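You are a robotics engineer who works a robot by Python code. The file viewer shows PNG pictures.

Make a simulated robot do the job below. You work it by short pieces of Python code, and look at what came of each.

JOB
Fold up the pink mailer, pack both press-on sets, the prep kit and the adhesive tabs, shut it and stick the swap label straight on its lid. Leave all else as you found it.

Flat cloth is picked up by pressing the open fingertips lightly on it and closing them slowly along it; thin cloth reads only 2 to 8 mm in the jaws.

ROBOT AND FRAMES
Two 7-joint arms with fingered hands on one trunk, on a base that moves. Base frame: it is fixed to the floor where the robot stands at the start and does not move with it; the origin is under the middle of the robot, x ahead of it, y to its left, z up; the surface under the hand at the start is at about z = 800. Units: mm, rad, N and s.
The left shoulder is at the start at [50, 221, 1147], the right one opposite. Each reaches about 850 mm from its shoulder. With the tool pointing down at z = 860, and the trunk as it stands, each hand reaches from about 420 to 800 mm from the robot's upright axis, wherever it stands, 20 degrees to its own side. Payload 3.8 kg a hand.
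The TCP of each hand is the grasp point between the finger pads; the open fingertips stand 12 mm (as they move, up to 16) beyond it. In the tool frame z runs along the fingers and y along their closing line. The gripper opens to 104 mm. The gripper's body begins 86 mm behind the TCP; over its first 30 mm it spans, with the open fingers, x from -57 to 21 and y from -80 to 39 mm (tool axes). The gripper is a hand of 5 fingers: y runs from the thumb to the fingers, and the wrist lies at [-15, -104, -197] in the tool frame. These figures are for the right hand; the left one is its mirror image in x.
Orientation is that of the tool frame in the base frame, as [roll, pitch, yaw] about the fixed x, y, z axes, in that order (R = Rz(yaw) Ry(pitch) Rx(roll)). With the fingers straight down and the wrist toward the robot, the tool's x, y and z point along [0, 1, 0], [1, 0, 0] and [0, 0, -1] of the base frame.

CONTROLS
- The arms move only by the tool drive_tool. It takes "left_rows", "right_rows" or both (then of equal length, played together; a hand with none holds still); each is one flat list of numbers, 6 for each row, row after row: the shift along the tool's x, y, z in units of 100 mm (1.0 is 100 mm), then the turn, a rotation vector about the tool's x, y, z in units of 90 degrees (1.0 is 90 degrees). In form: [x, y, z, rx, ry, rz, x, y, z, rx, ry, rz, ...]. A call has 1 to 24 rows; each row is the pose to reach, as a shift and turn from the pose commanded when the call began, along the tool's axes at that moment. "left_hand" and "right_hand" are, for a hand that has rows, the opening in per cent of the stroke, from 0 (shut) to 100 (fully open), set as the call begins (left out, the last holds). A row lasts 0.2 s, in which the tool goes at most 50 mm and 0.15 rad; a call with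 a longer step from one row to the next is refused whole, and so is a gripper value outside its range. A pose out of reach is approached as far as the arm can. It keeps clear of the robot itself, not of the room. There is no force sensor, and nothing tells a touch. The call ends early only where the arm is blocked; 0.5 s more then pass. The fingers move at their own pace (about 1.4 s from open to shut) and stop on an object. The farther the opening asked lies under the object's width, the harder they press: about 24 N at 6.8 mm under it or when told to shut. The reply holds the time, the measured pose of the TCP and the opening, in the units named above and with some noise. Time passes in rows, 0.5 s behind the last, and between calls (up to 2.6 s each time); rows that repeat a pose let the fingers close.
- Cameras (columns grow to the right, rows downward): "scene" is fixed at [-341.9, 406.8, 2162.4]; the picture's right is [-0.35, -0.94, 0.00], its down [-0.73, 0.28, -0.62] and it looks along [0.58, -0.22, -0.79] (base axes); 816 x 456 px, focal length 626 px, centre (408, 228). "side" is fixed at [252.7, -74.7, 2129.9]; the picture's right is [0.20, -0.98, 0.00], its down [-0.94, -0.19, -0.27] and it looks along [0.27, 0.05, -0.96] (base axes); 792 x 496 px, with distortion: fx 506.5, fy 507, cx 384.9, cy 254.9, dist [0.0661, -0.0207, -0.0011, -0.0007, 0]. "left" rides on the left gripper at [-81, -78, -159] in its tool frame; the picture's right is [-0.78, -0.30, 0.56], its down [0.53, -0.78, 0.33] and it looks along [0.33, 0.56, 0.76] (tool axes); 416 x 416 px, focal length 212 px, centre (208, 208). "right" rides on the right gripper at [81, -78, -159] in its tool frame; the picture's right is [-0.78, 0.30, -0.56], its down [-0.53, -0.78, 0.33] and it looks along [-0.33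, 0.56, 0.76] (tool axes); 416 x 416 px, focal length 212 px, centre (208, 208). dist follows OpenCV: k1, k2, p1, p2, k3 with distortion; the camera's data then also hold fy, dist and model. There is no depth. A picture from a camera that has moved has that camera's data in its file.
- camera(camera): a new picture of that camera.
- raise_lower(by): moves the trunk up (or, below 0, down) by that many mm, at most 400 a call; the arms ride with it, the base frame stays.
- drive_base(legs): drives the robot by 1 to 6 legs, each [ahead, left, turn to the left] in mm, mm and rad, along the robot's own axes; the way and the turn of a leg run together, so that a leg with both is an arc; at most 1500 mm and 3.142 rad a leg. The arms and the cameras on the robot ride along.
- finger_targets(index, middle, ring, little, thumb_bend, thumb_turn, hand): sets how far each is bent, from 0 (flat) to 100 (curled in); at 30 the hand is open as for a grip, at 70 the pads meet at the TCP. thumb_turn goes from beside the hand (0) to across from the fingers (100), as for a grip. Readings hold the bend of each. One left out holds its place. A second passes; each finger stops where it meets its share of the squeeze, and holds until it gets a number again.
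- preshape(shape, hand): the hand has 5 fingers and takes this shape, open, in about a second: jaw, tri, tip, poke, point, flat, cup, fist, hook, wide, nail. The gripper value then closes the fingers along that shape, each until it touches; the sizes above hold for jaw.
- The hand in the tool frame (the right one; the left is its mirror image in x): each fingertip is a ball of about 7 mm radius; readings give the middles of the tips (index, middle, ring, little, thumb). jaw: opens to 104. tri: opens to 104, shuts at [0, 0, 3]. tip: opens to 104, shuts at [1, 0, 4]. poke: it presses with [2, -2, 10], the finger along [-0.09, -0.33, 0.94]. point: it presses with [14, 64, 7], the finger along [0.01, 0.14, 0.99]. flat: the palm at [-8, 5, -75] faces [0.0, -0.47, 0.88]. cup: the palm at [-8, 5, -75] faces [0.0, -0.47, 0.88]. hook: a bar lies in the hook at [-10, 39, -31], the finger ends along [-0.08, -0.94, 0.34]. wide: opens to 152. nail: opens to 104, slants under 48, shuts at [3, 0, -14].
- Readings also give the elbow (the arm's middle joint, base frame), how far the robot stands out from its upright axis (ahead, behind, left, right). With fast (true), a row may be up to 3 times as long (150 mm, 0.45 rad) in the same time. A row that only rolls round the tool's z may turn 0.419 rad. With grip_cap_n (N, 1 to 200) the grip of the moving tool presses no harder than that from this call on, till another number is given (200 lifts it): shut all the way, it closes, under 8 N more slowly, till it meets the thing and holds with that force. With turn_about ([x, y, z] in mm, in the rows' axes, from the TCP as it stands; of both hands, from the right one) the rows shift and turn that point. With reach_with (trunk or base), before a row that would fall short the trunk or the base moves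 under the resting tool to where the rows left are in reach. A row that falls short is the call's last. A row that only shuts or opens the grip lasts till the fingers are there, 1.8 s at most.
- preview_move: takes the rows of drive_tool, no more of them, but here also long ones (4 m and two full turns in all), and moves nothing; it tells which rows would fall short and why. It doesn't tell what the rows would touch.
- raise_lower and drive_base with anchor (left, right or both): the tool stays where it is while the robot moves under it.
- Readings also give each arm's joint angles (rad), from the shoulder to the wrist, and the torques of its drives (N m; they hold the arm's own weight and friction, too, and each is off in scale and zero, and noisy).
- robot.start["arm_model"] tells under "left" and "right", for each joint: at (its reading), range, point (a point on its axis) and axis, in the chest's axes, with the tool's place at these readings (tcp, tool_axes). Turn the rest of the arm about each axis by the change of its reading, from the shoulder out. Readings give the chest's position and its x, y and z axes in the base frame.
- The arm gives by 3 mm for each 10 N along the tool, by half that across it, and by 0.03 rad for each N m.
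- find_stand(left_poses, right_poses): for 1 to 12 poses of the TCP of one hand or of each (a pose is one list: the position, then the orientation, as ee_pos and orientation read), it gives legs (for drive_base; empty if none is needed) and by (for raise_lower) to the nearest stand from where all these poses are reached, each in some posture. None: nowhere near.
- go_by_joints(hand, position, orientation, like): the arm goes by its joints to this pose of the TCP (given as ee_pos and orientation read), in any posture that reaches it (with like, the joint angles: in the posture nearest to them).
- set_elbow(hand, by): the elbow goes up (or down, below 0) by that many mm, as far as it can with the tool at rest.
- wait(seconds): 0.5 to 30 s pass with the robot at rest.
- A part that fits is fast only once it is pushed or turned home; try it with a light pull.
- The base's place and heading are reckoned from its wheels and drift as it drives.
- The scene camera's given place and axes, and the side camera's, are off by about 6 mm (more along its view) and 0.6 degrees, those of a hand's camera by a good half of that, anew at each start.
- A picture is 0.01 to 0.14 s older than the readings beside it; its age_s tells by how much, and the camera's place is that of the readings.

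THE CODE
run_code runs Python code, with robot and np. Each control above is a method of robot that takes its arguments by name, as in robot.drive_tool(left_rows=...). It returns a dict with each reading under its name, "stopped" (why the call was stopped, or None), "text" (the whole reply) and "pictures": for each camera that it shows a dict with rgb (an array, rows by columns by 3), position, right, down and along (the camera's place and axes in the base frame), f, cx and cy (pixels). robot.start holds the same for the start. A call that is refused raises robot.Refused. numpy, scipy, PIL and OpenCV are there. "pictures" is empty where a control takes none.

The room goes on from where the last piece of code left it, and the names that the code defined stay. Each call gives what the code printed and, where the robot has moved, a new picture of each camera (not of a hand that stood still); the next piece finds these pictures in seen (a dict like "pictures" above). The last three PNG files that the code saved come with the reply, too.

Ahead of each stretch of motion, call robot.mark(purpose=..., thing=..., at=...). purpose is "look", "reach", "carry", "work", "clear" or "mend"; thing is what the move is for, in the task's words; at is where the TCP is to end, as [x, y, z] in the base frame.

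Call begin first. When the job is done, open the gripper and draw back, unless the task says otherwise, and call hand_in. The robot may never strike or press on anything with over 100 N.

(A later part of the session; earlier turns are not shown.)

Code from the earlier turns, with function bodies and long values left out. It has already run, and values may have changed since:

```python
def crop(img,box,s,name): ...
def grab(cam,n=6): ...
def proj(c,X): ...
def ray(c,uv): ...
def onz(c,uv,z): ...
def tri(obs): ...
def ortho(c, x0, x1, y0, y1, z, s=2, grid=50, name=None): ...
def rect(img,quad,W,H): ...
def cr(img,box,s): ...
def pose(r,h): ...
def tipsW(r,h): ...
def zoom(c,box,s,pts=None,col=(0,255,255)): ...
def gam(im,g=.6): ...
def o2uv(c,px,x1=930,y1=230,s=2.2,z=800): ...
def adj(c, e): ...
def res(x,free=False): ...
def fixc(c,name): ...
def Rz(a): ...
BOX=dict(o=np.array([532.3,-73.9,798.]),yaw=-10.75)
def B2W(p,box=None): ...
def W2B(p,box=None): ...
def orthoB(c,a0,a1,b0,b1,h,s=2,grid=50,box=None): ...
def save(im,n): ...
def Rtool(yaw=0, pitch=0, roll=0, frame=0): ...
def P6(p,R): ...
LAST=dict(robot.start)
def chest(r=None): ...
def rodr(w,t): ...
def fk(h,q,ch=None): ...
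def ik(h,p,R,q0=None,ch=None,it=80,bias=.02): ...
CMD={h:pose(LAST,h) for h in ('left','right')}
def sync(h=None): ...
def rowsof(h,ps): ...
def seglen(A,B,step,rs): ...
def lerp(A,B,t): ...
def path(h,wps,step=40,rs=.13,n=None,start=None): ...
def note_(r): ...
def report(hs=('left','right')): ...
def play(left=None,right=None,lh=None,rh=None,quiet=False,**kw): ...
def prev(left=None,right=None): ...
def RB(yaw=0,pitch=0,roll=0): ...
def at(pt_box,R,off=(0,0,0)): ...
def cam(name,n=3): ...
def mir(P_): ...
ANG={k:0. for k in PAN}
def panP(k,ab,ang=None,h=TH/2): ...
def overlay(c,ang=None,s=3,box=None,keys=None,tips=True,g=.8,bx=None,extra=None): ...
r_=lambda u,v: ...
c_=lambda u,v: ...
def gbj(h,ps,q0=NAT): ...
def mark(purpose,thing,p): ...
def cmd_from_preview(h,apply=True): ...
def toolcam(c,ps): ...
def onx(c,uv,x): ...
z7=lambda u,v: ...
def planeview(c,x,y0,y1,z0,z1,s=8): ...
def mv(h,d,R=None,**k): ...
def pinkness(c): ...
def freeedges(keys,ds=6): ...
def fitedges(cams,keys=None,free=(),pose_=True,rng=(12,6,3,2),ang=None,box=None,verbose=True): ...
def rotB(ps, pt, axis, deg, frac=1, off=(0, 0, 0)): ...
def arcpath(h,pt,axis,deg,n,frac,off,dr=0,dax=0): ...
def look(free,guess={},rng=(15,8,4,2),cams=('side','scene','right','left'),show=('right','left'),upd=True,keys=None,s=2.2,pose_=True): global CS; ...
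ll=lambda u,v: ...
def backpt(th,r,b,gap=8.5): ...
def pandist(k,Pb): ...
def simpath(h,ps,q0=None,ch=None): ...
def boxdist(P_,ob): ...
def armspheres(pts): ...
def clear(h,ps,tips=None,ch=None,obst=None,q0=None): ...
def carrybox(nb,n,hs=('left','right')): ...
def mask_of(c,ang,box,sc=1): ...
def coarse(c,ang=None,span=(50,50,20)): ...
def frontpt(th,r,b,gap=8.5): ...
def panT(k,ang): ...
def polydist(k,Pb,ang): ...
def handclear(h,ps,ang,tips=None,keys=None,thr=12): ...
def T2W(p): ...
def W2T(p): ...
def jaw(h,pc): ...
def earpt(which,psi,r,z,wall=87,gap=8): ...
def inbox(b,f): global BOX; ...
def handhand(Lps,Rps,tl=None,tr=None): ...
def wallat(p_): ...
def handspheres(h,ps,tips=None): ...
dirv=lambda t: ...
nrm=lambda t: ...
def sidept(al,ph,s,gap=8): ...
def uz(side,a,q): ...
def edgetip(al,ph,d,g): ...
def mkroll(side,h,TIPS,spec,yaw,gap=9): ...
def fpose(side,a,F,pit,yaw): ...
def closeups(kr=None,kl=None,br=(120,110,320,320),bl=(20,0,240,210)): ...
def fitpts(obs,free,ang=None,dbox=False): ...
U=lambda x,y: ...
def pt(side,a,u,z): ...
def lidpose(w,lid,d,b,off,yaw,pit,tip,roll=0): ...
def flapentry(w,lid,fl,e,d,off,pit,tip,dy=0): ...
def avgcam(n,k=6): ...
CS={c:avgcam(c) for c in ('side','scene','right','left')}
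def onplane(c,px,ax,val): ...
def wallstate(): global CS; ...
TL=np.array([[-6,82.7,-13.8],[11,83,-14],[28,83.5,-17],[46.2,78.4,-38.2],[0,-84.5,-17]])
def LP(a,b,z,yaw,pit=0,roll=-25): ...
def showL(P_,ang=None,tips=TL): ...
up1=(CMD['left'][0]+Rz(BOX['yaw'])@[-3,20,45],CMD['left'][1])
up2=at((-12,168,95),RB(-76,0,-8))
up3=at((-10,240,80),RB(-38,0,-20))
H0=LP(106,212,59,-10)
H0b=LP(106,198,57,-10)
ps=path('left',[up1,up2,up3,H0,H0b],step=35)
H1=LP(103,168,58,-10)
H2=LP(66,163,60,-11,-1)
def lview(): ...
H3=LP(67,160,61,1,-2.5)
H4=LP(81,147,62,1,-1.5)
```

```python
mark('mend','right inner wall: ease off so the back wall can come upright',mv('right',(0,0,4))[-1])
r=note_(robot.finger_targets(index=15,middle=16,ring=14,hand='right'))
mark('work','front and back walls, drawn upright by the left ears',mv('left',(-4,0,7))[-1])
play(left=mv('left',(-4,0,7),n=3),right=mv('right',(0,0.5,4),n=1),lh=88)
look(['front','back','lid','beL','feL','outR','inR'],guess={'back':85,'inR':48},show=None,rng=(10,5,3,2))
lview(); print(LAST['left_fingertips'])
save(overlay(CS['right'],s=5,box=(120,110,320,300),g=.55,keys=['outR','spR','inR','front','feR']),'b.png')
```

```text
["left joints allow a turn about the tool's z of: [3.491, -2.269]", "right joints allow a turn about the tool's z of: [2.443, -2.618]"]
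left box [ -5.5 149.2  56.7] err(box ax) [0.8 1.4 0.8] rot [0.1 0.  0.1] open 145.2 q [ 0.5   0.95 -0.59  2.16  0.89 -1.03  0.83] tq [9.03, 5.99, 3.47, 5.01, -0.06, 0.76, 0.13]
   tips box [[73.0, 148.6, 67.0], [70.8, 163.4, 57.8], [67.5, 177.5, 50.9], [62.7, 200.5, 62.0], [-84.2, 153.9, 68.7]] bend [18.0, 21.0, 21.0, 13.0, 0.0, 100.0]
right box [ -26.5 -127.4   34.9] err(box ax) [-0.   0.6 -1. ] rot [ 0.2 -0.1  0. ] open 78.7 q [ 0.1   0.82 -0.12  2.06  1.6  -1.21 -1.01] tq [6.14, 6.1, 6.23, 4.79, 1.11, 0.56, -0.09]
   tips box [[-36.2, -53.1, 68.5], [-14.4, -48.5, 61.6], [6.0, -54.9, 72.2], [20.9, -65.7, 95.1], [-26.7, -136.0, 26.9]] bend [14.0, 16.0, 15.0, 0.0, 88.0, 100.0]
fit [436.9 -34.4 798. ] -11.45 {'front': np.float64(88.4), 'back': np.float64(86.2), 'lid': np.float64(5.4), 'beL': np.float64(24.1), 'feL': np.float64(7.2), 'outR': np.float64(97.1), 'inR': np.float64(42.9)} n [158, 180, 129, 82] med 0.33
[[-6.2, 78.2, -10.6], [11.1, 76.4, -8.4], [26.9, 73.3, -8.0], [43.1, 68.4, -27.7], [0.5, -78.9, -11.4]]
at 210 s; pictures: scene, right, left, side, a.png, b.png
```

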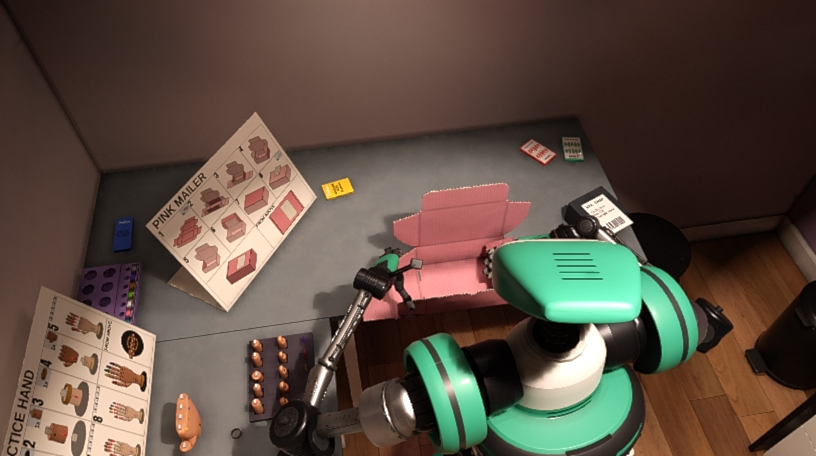

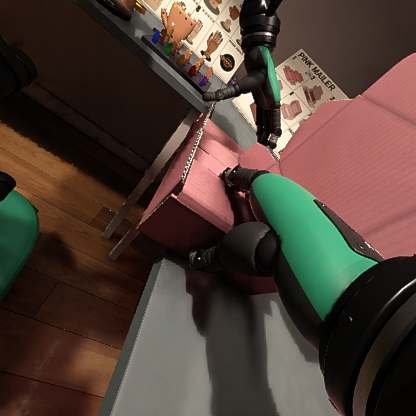

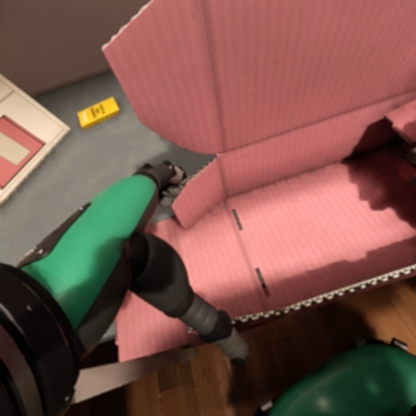

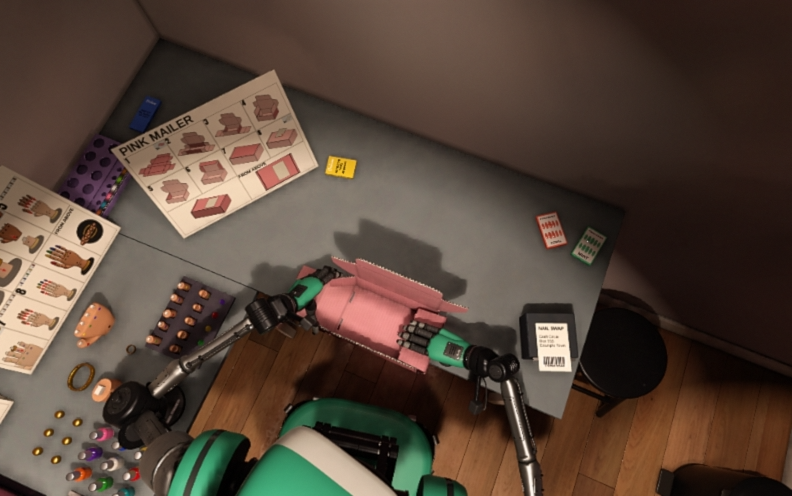

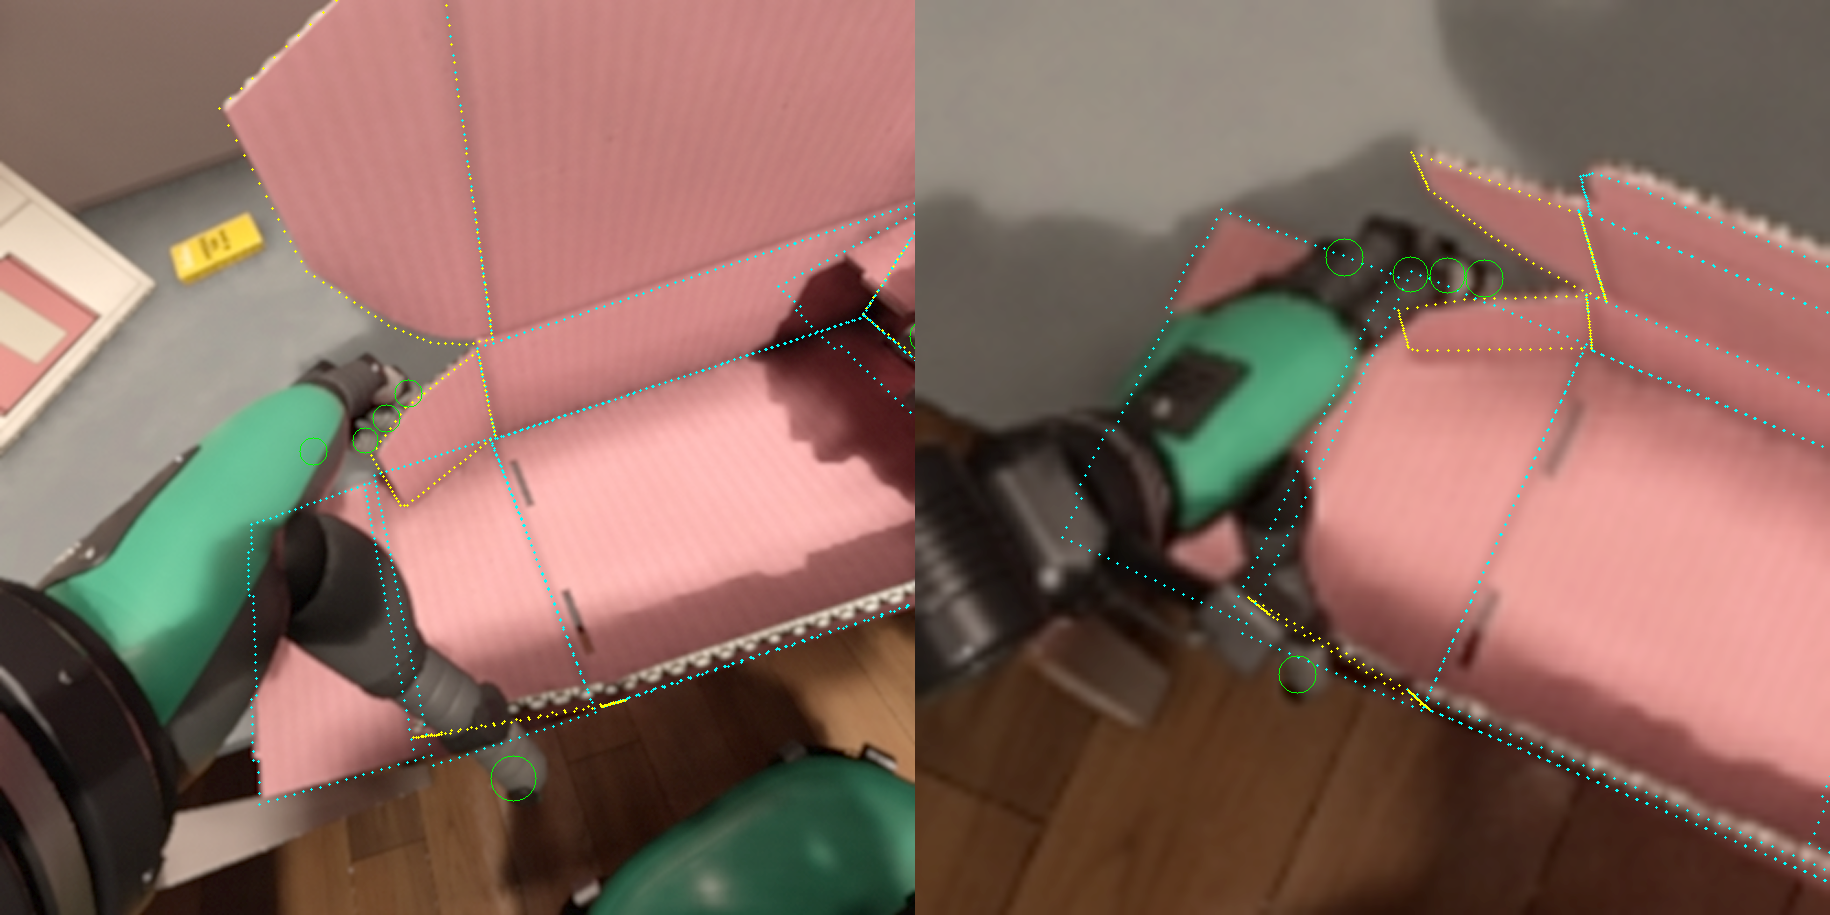

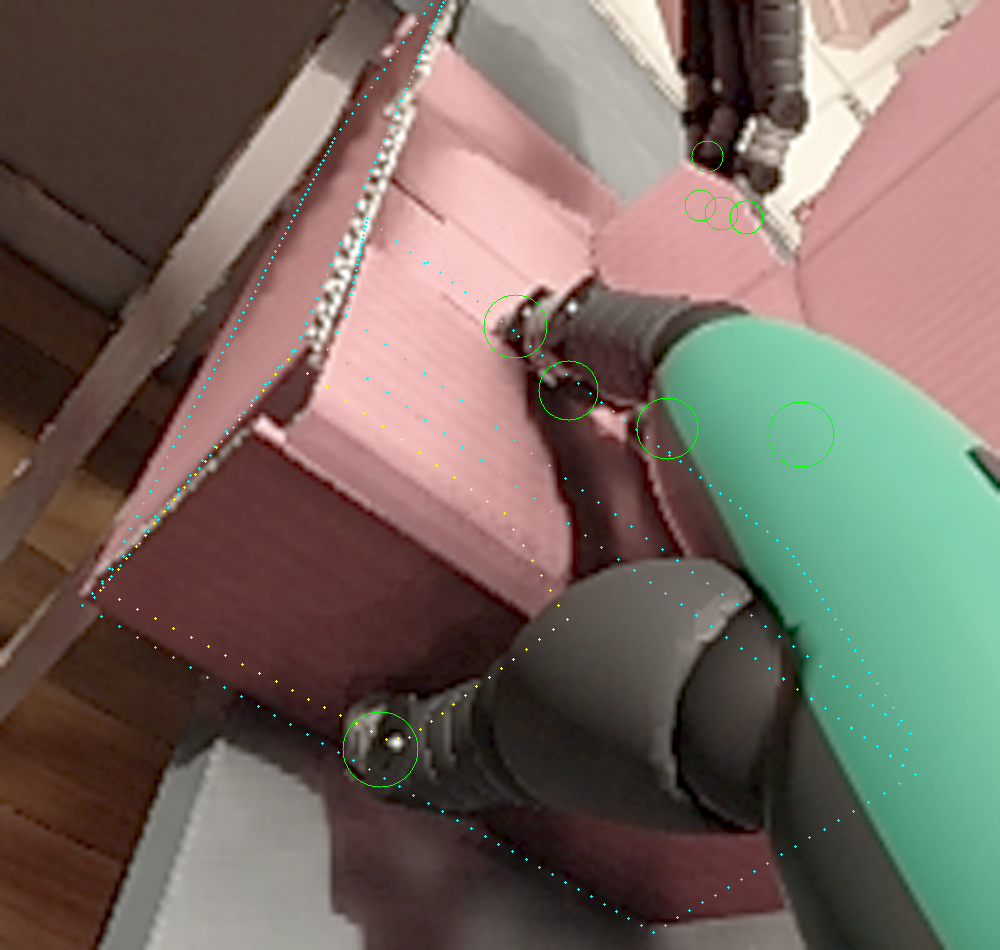

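```python
print(LAST['right_fingertips'])
ANG.update(outR=76,spR=52,inR=52,feR=85,beR=85)
wallstate()
c=CS['right']
for nm,px,a_ in (('h1',(120+288/5,110+440/5),-71.5),('h2',(120+315/5,110+410/5),-71.5),('outtop',(120+255/5,110+425/5),-75.5)):
    X=onplane(c,px,0,a_); print(nm,round(118.5+X[1],1),X[2].round(1))
report(['right'])
save(np.hstack([overlay(CS['right'],s=5,box=(120,110,320,300),g=.55,keys=['outR','spR','inR','front','feR']),overlay(CS['side'],s=950/110,box=(370,285,480,395),g=.8)[:950]]),'a.png')
```

```text
[[10.9, 80.8, -9.4], [-10.9, 83.4, -1.3], [-31.4, 80.9, -13.2], [-46.5, 77.8, -38.3], [0.0, -10.7, 5.0]]
fit [435.8 -33.9 798. ] -11.57 {'outR': np.float64(77.5), 'inR': np.float64(58.0), 'front': np.float64(89.6), 'back': np.float64(85.2), 'lid': np.float64(6.3)} n [169, 177, 128, 75] med 0.37
phi 110.0
h1 -19.5 76.7
h2 -19.1 83.2
outtop -15.9 72.8
right box [ -19.6 -125.5   34.9] err(box ax) [-0.   0.6 -1. ] rot [ 0.2 -0.1  0. ] open 78.7 q [ 0.1   0.82 -0.12  2.06  1.6  -1.21 -1.01] tq [6.14, 6.1, 6.23, 4.79, 1.11, 0.56, -0.09]
   tips box [[-31.4, -51.5, 68.5], [-9.7, -46.3, 61.6], [10.9, -52.1, 72.2], [26.1, -62.5, 95.1], [-19.5, -134.1, 26.9]] bend [14.0, 16.0, 15.0, 0.0, 88.0, 100.0]
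at 210 s; pictures: a.png
```

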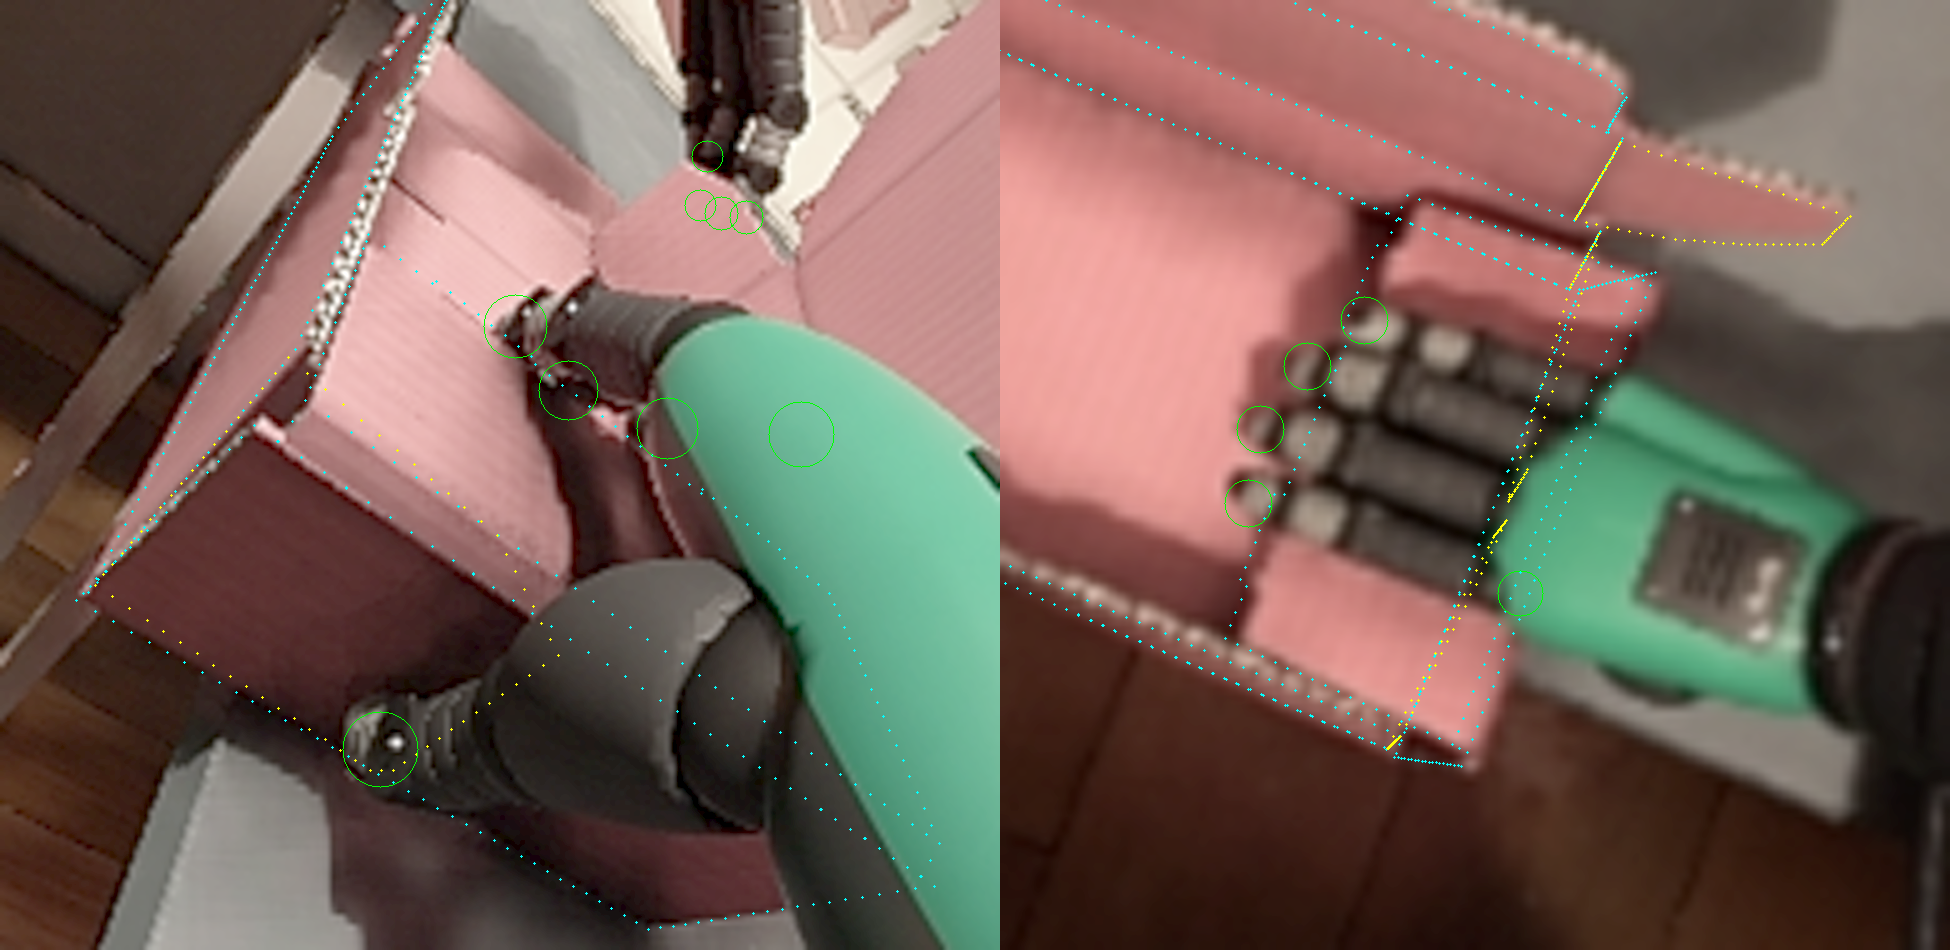

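```python
TF=np.array(LAST['right_fingertips'])
def jawtips(op,h='right'):
    # rough tips of the closing hand for an opening op (mm)
    y=op/2+7.5; z=np.interp(y,[7,20,35,48,59,70,83],[4,8,9,7,3.5,-3,-13.5])
    T=np.array([[6,y,z-.5],[-11,y,z],[-28,y+1,z-4],[-43,y,z-20],[0,-y-1,z-1.5]]); return T*[1 if h=='right' else -1,1,1]
A2={**ANG,'front':90,'back':90,'outR':62,'spR':35,'inR':35}
J=jawtips(62)
def jp(F,pit,a=-12,J_=None,yaw=90): return at(uz('R',a,F),RB(yaw,pit),(J if J_ is None else J_)[1])
P_far=jp((-14,121),35)
mid=at(uz('R',-22,(-34,58)),RB(90,27))
for P_,T_ in ((mid,TF),(P_far,TF),(P_far,J)):
    tb=W2B(P_[0]+T_@P_[1].T); tb[:,1]=118.5-abs(tb[:,1]); print(tb[[1,4]].round(0).tolist(),handclear('right',P_,A2,T_,thr=25))
ps=path('right',[mid,P_far],step=18); clear('right',ps,tips=TF)
ANGs=dict(ANG); ANG.update(front=90,back=90)
spec=[(66,71,48,35,-12),(76,74,48,35,-12),(85,80,48,35,-12),(89,92,48,32,-12)]
ROLL=mkroll('R','right',J,spec,90); ANG.update(ANGs)
clear('right',ROLL,tips=J);
```

```text
[[-11.0, 40.0, 97.0], [-22.0, -41.0, 49.0]] {'outR': (5.0, 38), 'spR': (9.3, 38), 'inR': (-8.3, 25)}
[[-12.0, 17.0, 155.0], [-23.0, -56.0, 96.0]] {'spR': (23.2, 38), 'inR': (20.9, 23)}
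[[-12.0, -14.0, 121.0], [-23.0, -79.0, 77.0]] {'inR': (8.7, 23)}
right n 5 ikerr 0.0 q [-0.09  0.78  0.22  2.04  1.99 -1.3  -1.19] elbow [  33. -431.  942.] min elbow z 942 {('table', 'hand'): (30, 0, 38)}
66 71 F [-12.   0. 114.] T [-23. -64.  71.] {'inR': (0.1, 23)}
76 74 F [-12.  22. 111.] T [-23. -43.  67.] {'outR': (16.5, 38), 'spR': (16.5, 38), 'inR': (0.1, 23)}
85 80 F [-12.  42. 101.] T [-23. -23.  58.] {'feR': (12.5, 38), 'outR': (9.1, 38), 'spR': (14.5, 38), 'inR': (0.1, 23)}
89 92 F [-12.  52.  88.] T [-23. -15.  48.] {'feR': (4.6, 38), 'beR': (21.5, 38), 'outR': (5.3, 38), 'spR': (15.3, 39), 'inR': (0.1, 23)}
right n 4 ikerr 0.0 q [ 0.04  0.76 -0.04  2.06  1.81 -1.15 -1.12] elbow [  58. -421.  932.] min elbow z 931 {('table', 'hand'): (40, 3, 38)}
at 210 s; pictures: none, as the robot has not moved
```

```python
mark('mend','right inner wall: take a new hold for the roll',P_far)
play(right=path('right',[mid,P_far],step=16),left=mv('left',(-1.5,0,1),n=2),lh=82)
ANG.update(outR=62,spR=35,inR=35,front=89,back=88)
look(['front','back','lid','beL','feL','outR','inR'],show=None,rng=(14,8,4,2))
ph=ANG['spR']+ANG['inR']; ANG.update(spR=ph/2,inR=ph/2); print(ph)
save(np.hstack([overlay(CS['right'],s=2.2,g=.6),overlay(CS['left'],s=2.2,g=.7)]),'a.png')
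save(overlay(CS['side'],s=6,box=(280,230,520,400),g=.8),'b.png'); print(LAST['right_fingertips'])
```

```text
["left joints allow a turn about the tool's z of: [3.491, -2.269]", "right joints allow a turn about the tool's z of: [1.222, -2.443]"]
left box [ -8.4 152.   57. ] err(box ax) [0.3 1.8 0.1] rot [ 0.1 -0.2  0.2] open 117.4 q [ 0.49  0.96 -0.59  2.17  0.89 -1.02  0.84] tq [8.33, 5.74, 4.61, 5.5, -0.27, 0.78, 0.28]
   tips box [[55.4, 149.3, 59.7], [53.4, 164.2, 49.2], [49.9, 179.3, 43.7], [47.0, 201.0, 55.2], [-72.8, 151.7, 60.2]] bend [28.0, 28.0, 30.0, 30.0, 8.0, 98.0]
right box [ -22.8 -167.2  105.8] err(box ax) [ 0.2  1.6 -0. ] rot [ 0.1 -0.  -0.2] open 62.6 q [-0.08  0.78  0.22  2.04  1.98 -1.29 -1.19] tq [5.39, 7.74, 6.52, 4.39, 1.13, 0.33, -0.1]
   tips box [[-30.2, -107.5, 157.2], [-12.2, -102.1, 156.0], [7.1, -106.8, 161.1], [23.8, -125.7, 181.9], [-12.6, -164.2, 109.1]] bend [15.0, 16.0, 14.0, 0.0, 94.0, 100.0]
fit [432.7 -43.8 798. ] -10.48 {'front': np.float64(89.7), 'back': np.float64(91.1), 'lid': np.float64(6.0), 'beL': np.float64(28.6), 'feL': np.float64(6.0), 'outR': np.float64(71.5), 'inR': np.float64(36.2)} n [126, 163, 150, 68] med 0.31
71.22795818119405
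[[7.5, 78.4, -7.7], [-10.4, 82.2, -3.6], [-29.7, 81.3, -10.4], [-46.5, 77.8, -38.3], [-10.2, 4.4, -1.0]]
at 213 s; pictures: scene, right, left, side, a.png, b.png
```

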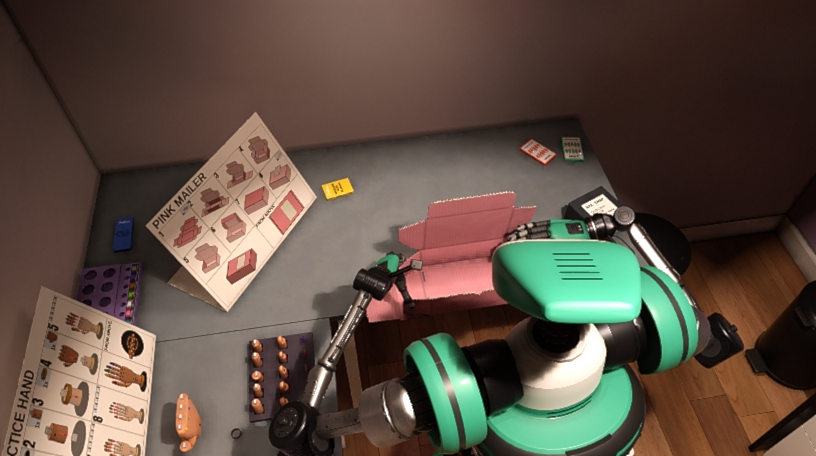

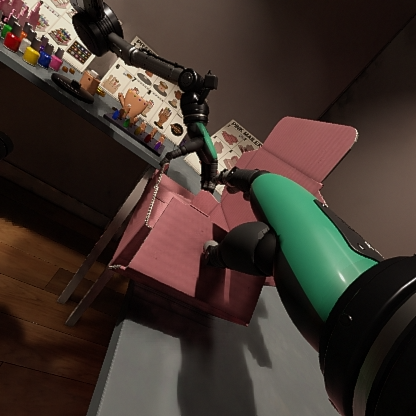

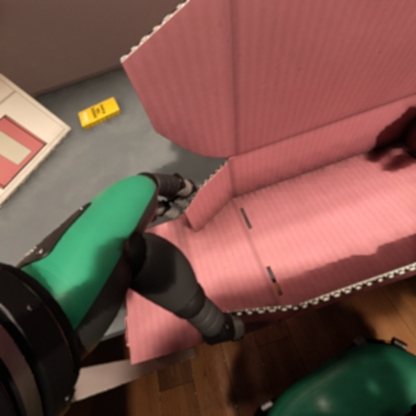

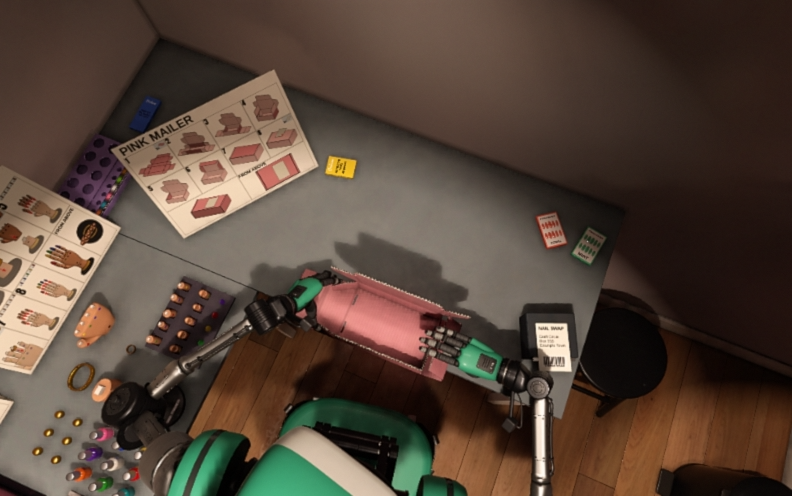

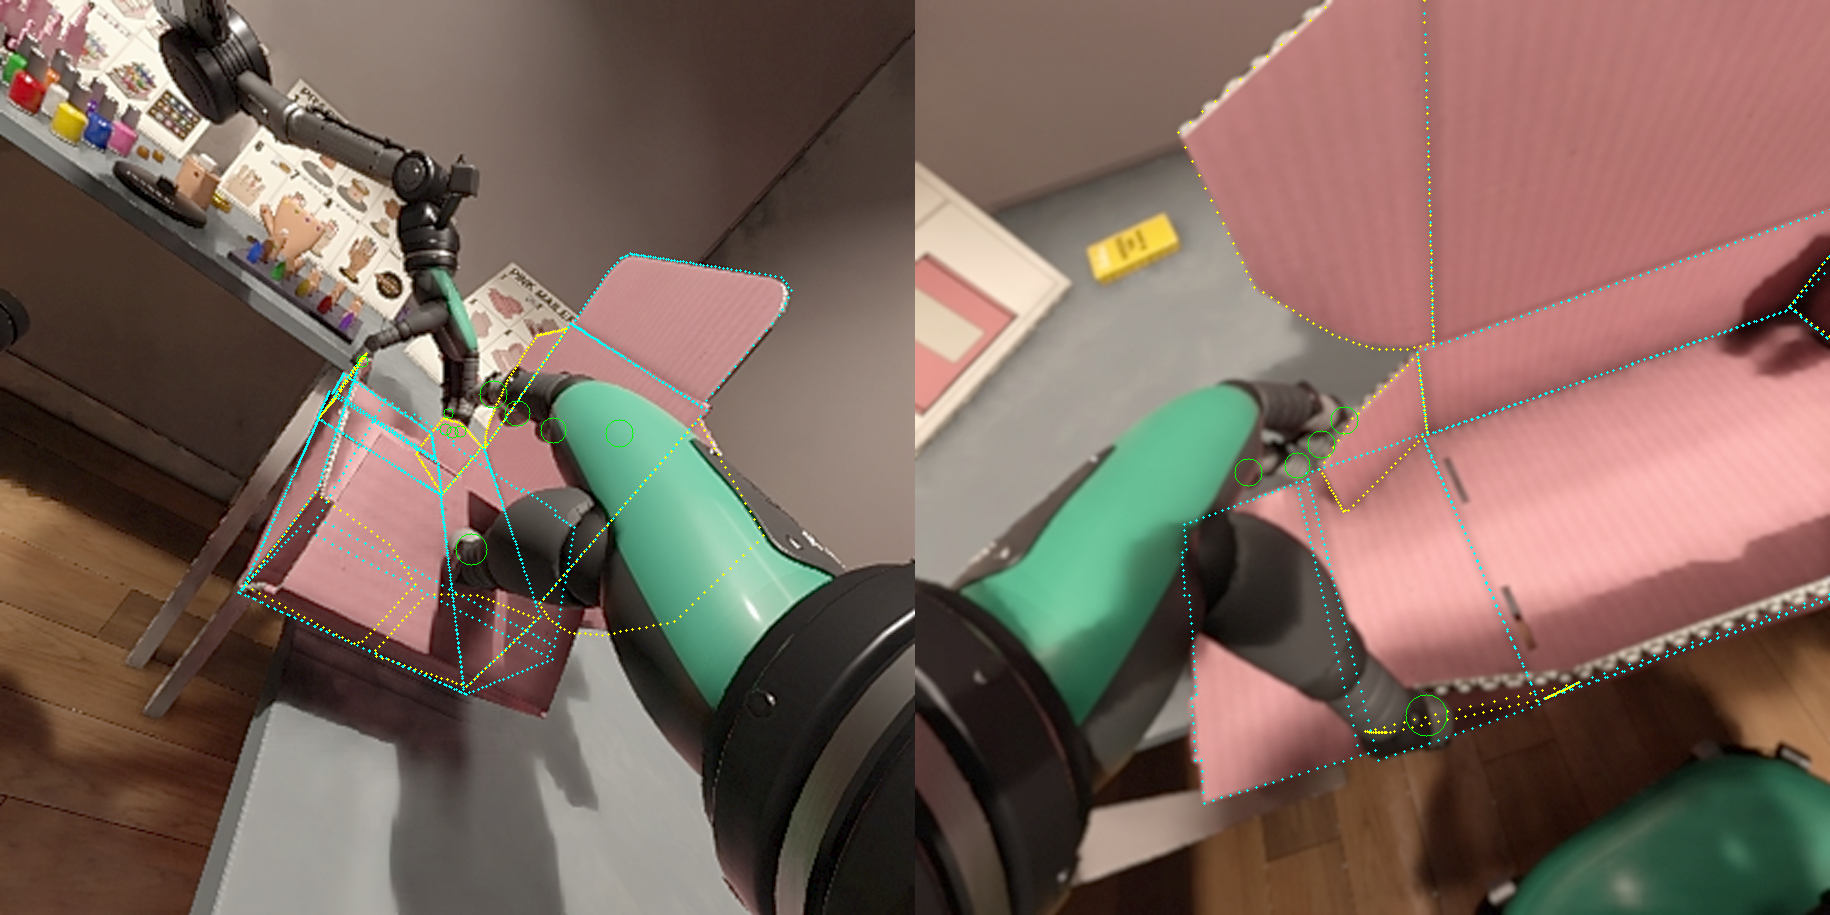

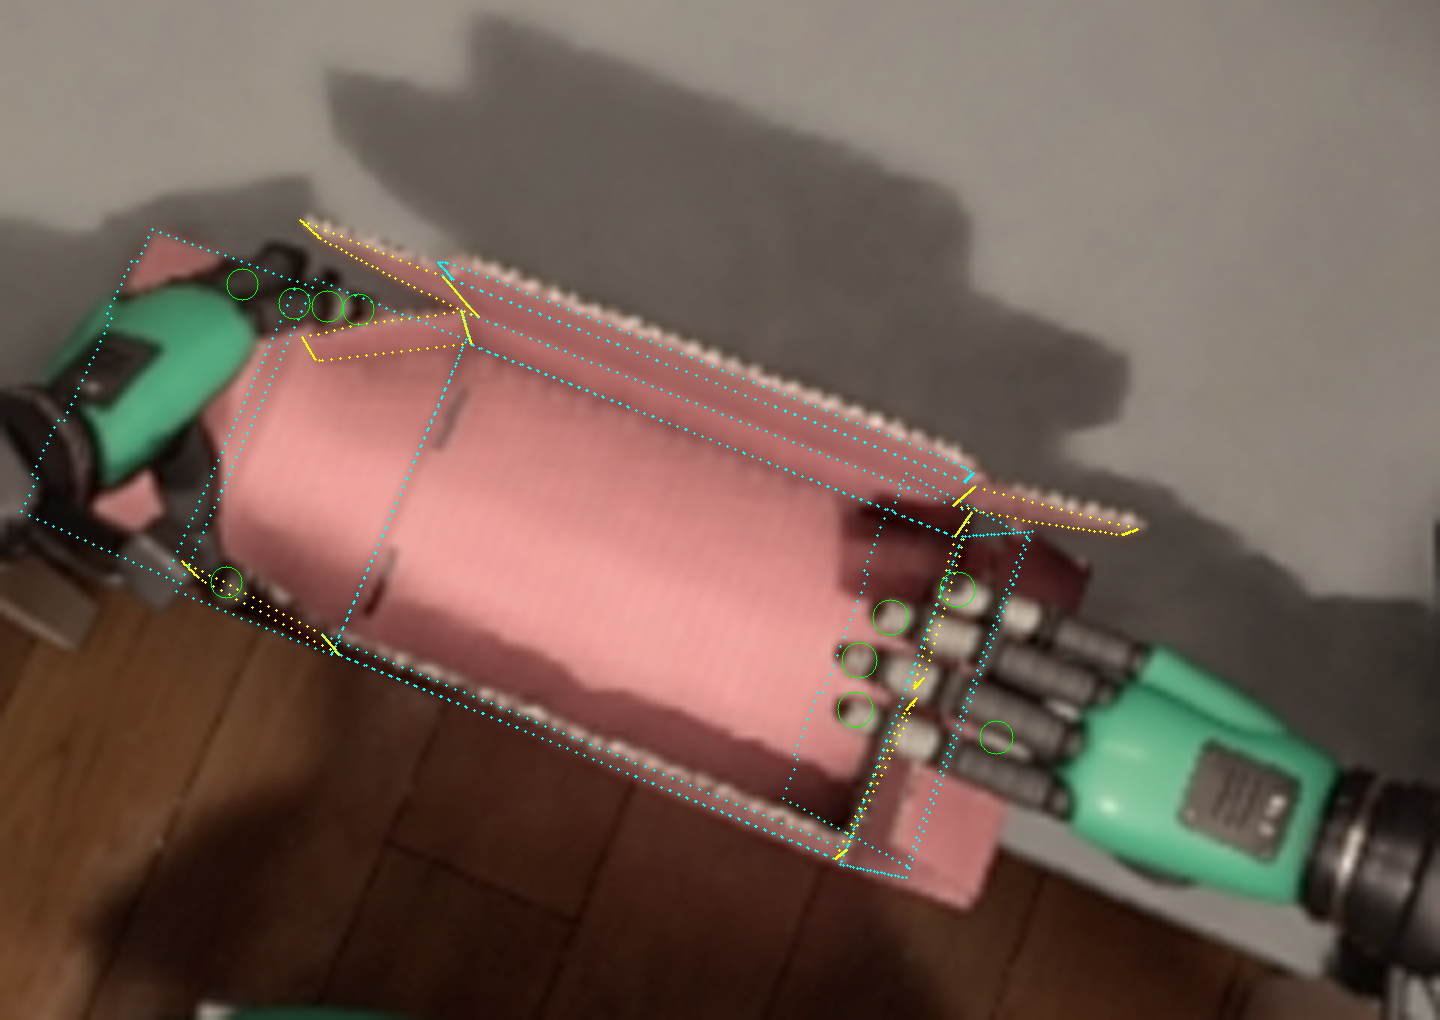

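```python
ANG.update(outR=50,spR=33,inR=33)
nb,na=fitedges(list(CS.values()),free=['outR','inR','front','back','lid','feR','flR'],rng=(10,5,3,2))
BOX.update(nb); ANG.update(na); ph=ANG['spR']+ANG['inR']; ANG.update(spR=ph/2,inR=ph/2); print(ph)
save(np.hstack([overlay(CS['right'],s=5,box=(90,160,290,350),g=.55,keys=['outR','spR','inR','front','feR','beR']),overlay(CS['side'],s=950/110,box=(380,285,490,395),g=.8)[:950]]),'a.png')
report(['right'])
for T_ in (np.array(LAST['right_fingertips']),J):
    P_=CMD['right']; tb=W2B(P_[0]+T_@P_[1].T); tb[:,1]=118.5-abs(tb[:,1]); print(tb.round(0).tolist(),handclear('right',P_,ANG,T_,thr=25))
print(W2B(T2W([-143,0,0])),W2B(T2W([-143,200,0])))
```

```text
fit [431.5 -43.3 798. ] -10.61 {'outR': np.float64(48.0), 'inR': np.float64(39.9), 'front': np.float64(90.8), 'back': np.float64(90.2), 'lid': np.float64(6.9), 'feR': np.float64(102.9), 'flR': np.float64(-8.2)} n [135, 172, 149, 67] med 0.3
72.8944798198902
right box [ -23.1 -156.9  105.8] err(box ax) [ 0.2  1.6 -0. ] rot [ 0.1 -0.  -0.2] open 62.6 q [-0.08  0.78  0.22  2.04  1.98 -1.29 -1.19] tq [5.39, 7.74, 6.52, 4.39, 1.13, 0.33, -0.1]
   tips box [[-29.4, -97.0, 157.2], [-11.4, -91.9, 156.0], [7.8, -96.9, 161.1], [24.2, -116.1, 181.9], [-12.8, -154.0, 109.1]] bend [15.0, 16.0, 14.0, 0.0, 94.0, 100.0]
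[[-30.0, 20.0, 157.0], [-12.0, 25.0, 156.0], [7.0, 20.0, 161.0], [24.0, 1.0, 182.0], [-13.0, -37.0, 109.0]] {'inR': (4.1, 38)}
[[-29.0, -4.0, 121.0], [-12.0, -4.0, 121.0], [5.0, -6.0, 125.0], [20.0, -16.0, 137.0], [-24.0, -68.0, 77.0]] {'outR': (20.2, 38), 'spR': (14.9, 38), 'inR': (-0.7, 28)}
[-38.26940798 -11.18450198   0.        ] [-37.79176717 188.81492767   0.        ]
at 213 s; pictures: a.png
```

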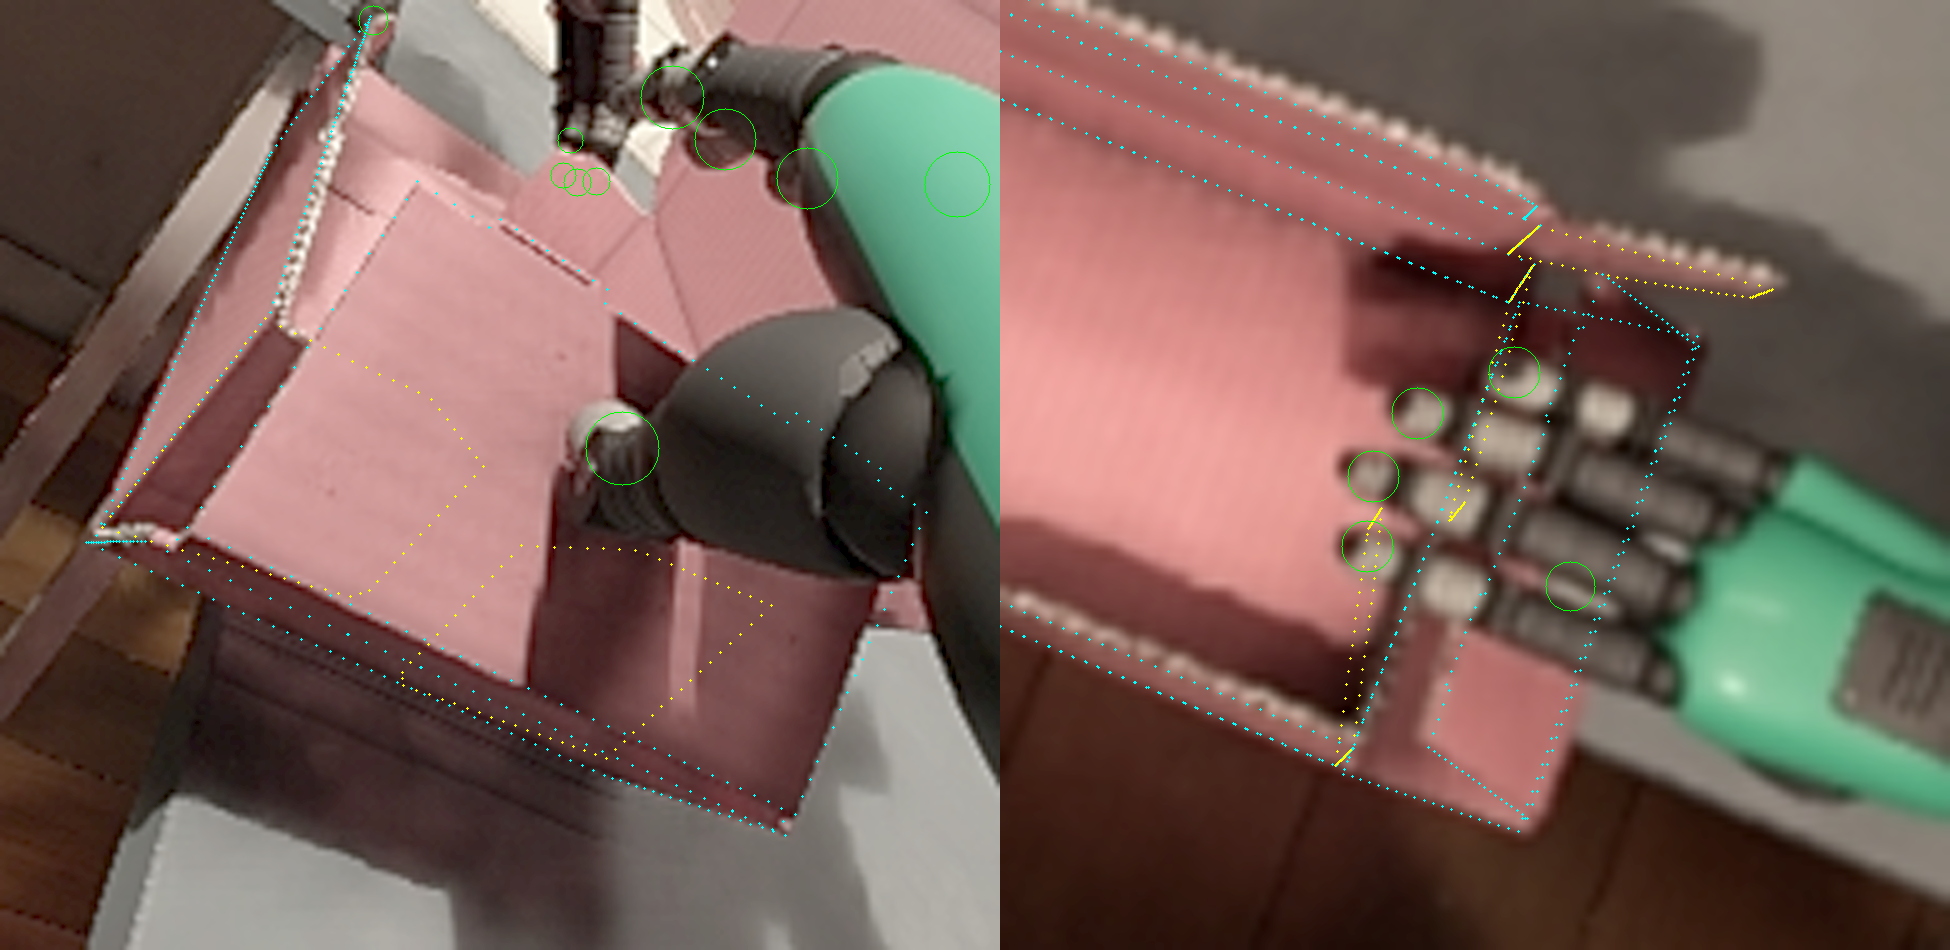

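```python
ANG['feR']=93; ANG['beR']=90
P_far=jp((-43,114),35)
mark('reach','right inner wall of the mailer',P_far)
play(right=path('right',[P_far],step=22),quiet=True)
play(right=[P_far],rh=42)
JR=np.array(LAST['right_fingertips']); print(JR)
look(['front','back','lid','outR','inR'],show=None,rng=(8,4,2))
ph=ANG['spR']+ANG['inR']; ANG.update(spR=ph/2,inR=ph/2); print(ph)
spec=[(50,73,50,35,-10),(62,74,50,35,-10),(76,77,50,35,-10),(86,84,49,34,-10),(89,96,48,31,-10),(89,106,47,26,-10)]
ROLL=mkroll('R','right',JR,spec,90); clear('right',ROLL,tips=JR);
```

```text
["right joints allow a turn about the tool's z of: [1.396, -2.269]"]
["right joints allow a turn about the tool's z of: [1.396, -2.269]"]
right box [ -22.9 -198.9   99.9] err(box ax) [ 0.1 -1.1  1.1] rot [ 0.1 -0.  -0.1] open 64.8 q [-0.13  0.78  0.31  1.96  2.05 -1.4  -1.27] tq [4.95, 8.16, 6.56, 4.27, 1.19, 0.32, -0.11]
   tips box [[-29.0, -164.7, 119.5], [-12.4, -164.9, 118.9], [4.0, -166.9, 122.7], [19.6, -171.4, 134.2], [-23.6, -229.8, 73.9]] bend [45.0, 45.0, 46.0, 46.0, 45.0, 99.0]
[[  6.1  39.3   3.7]
 [-10.5  38.8   4.1]
 [-26.9  39.3  -0.2]
 [-42.5  42.3 -12.2]
 [  0.6 -40.2   3.5]]
fit [431.3 -44.7 798. ] -10.67 {'front': np.float64(90.4), 'back': np.float64(90.5), 'lid': np.float64(6.7), 'outR': np.float64(50.6), 'inR': np.float64(37.3)} n [154, 180, 145, 66] med 0.41
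73.73922476654766
50 73 F [-10. -28. 111.] T [-21. -93.  66.] {'inR': (0.1, 23)}
62 74 F [-10.  -4. 114.] T [-21. -69.  69.] {'inR': (0.1, 23)}
76 77 F [-10.  26. 109.] T [-21. -39.  65.] {'outR': (13.9, 38), 'spR': (14.0, 38), 'inR': (0.1, 23)}
86 84 F [-10.  46.  97.] T [-21. -20.  54.] {'feR': (16.7, 38), 'outR': (7.2, 38), 'spR': (15.6, 39), 'inR': (0.1, 23)}
89 96 F [-10.  52.  84.] T [-21. -16.  44.] {'feR': (12.3, 38), 'beR': (22.5, 38), 'outR': (5.8, 38), 'spR': (16.1, 39), 'inR': (0.1, 23)}
89 106 F [-10.  52.  75.] T [-21. -19.  41.] {'feR': (16.0, 38), 'beR': (24.8, 38), 'outR': (9.6, 38), 'spR': (18.7, 39), 'inR': (0.1, 23)}
right n 6 ikerr 0.0 q [ 0.07  0.79 -0.07  2.06  1.74 -1.18 -1.07] elbow [  66. -428.  938.] min elbow z 928 {('table', 'hand'): (33, 5, 38)}
at 214 s; pictures: scene, right, side
```

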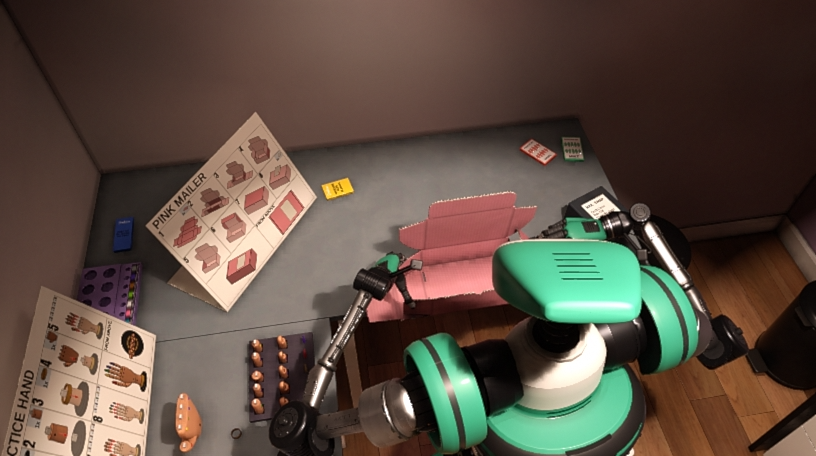

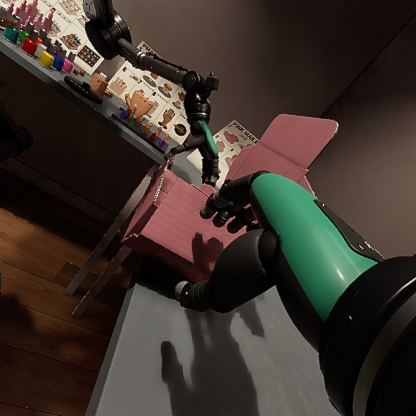

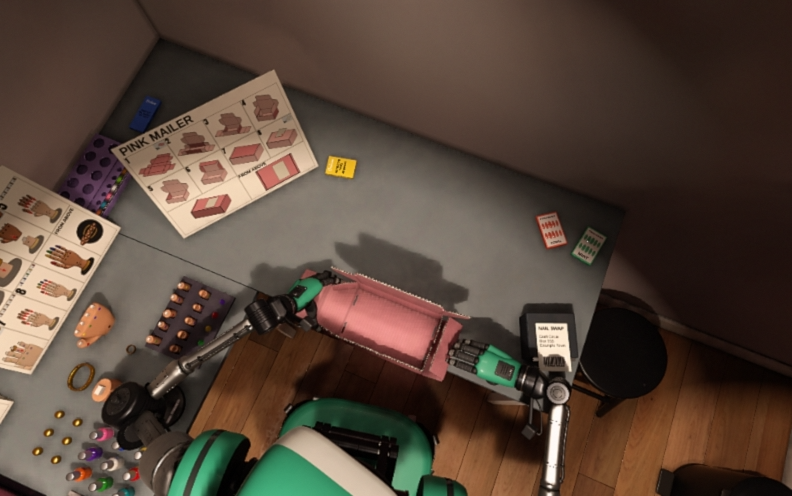

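```python
spec=[(50,73,50,35,-10),(62,74,50,35,-10),(76,77,50,35,-10),(86,84,50,34,-10),(89,98,51,30,-10)]
ROLL=mkroll('R','right',JR,spec,90)
mark('work','right inner wall of the mailer',ROLL[-1])
play(right=path('right',ROLL,step=14))
ANG.update(outR=89,spR=49,inR=49); wallstate(); report(['left'])
def rview(): save(np.hstack([overlay(CS['right'],s=5,box=(110,120,310,310),g=.55,keys=['outR','spR','inR','front','feR']),overlay(CS['side'],s=950/110,box=(370,285,480,395),g=.8)[:950]]),'a.png')
rview()
```

```text
50 73 F [-10. -28. 111.] T [-21. -93.  66.] {'inR': (0.1, 23)}
62 74 F [-10.  -4. 114.] T [-21. -69.  69.] {'inR': (0.1, 23)}
76 77 F [-10.  26. 109.] T [-21. -39.  65.] {'outR': (13.9, 38), 'spR': (14.0, 38), 'inR': (0.1, 23)}
86 84 F [-10.  47.  97.] T [-21. -19.  54.] {'feR': (15.7, 38), 'beR': (24.5, 38), 'outR': (6.2, 38), 'spR': (14.6, 39), 'inR': (0.1, 23)}
89 98 F [-10.  56.  82.] T [-21. -13.  43.] {'feR': (9.8, 38), 'beR': (21.1, 38), 'outR': (3.3, 38), 'spR': (13.9, 39), 'inR': (0.1, 23)}
["right joints allow a turn about the tool's z of: [1.571, -2.618]"]
right box [-19.6 -99.2  66.7] err(box ax) [ 0.9 -0.7  0.7] rot [0.1 0.  0.2] open 65.2 q [ 0.06  0.75 -0.05  2.03  1.79 -1.19 -1.13] tq [5.52, 5.59, 6.27, 4.75, 1.04, 0.48, -0.13]
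   tips box [[-25.8, -63.3, 83.2], [-9.2, -63.5, 82.6], [7.2, -65.2, 86.5], [22.8, -68.5, 98.4], [-20.1, -132.2, 43.5]] bend [45.0, 45.0, 46.0, 46.0, 45.0, 99.0]
fit [431.8 -43.9 798. ] -10.7 {'outR': np.float64(86.1), 'inR': np.float64(51.3), 'front': np.float64(90.4), 'back': np.float64(90.6), 'lid': np.float64(6.5)} n [134, 179, 121, 75] med 0.31
phi 100.3
left box [ -4.  162.5  56.9] err(box ax) [ 0.3  1.6 -0. ] rot [ 0.2 -0.1  0.2] open 118.7 q [ 0.49  0.96 -0.59  2.17  0.89 -1.02  0.84] tq [8.72, 5.53, 4.44, 4.87, -0.15, 0.76, 0.2]
   tips box [[62.2, 159.0, 59.8], [57.9, 173.6, 49.0], [54.6, 188.8, 43.5], [51.3, 210.8, 54.5], [-70.8, 163.0, 61.3]] bend [27.0, 28.0, 31.0, 31.0, 4.0, 97.0]
at 217 s; pictures: scene, right, side, a.png
```

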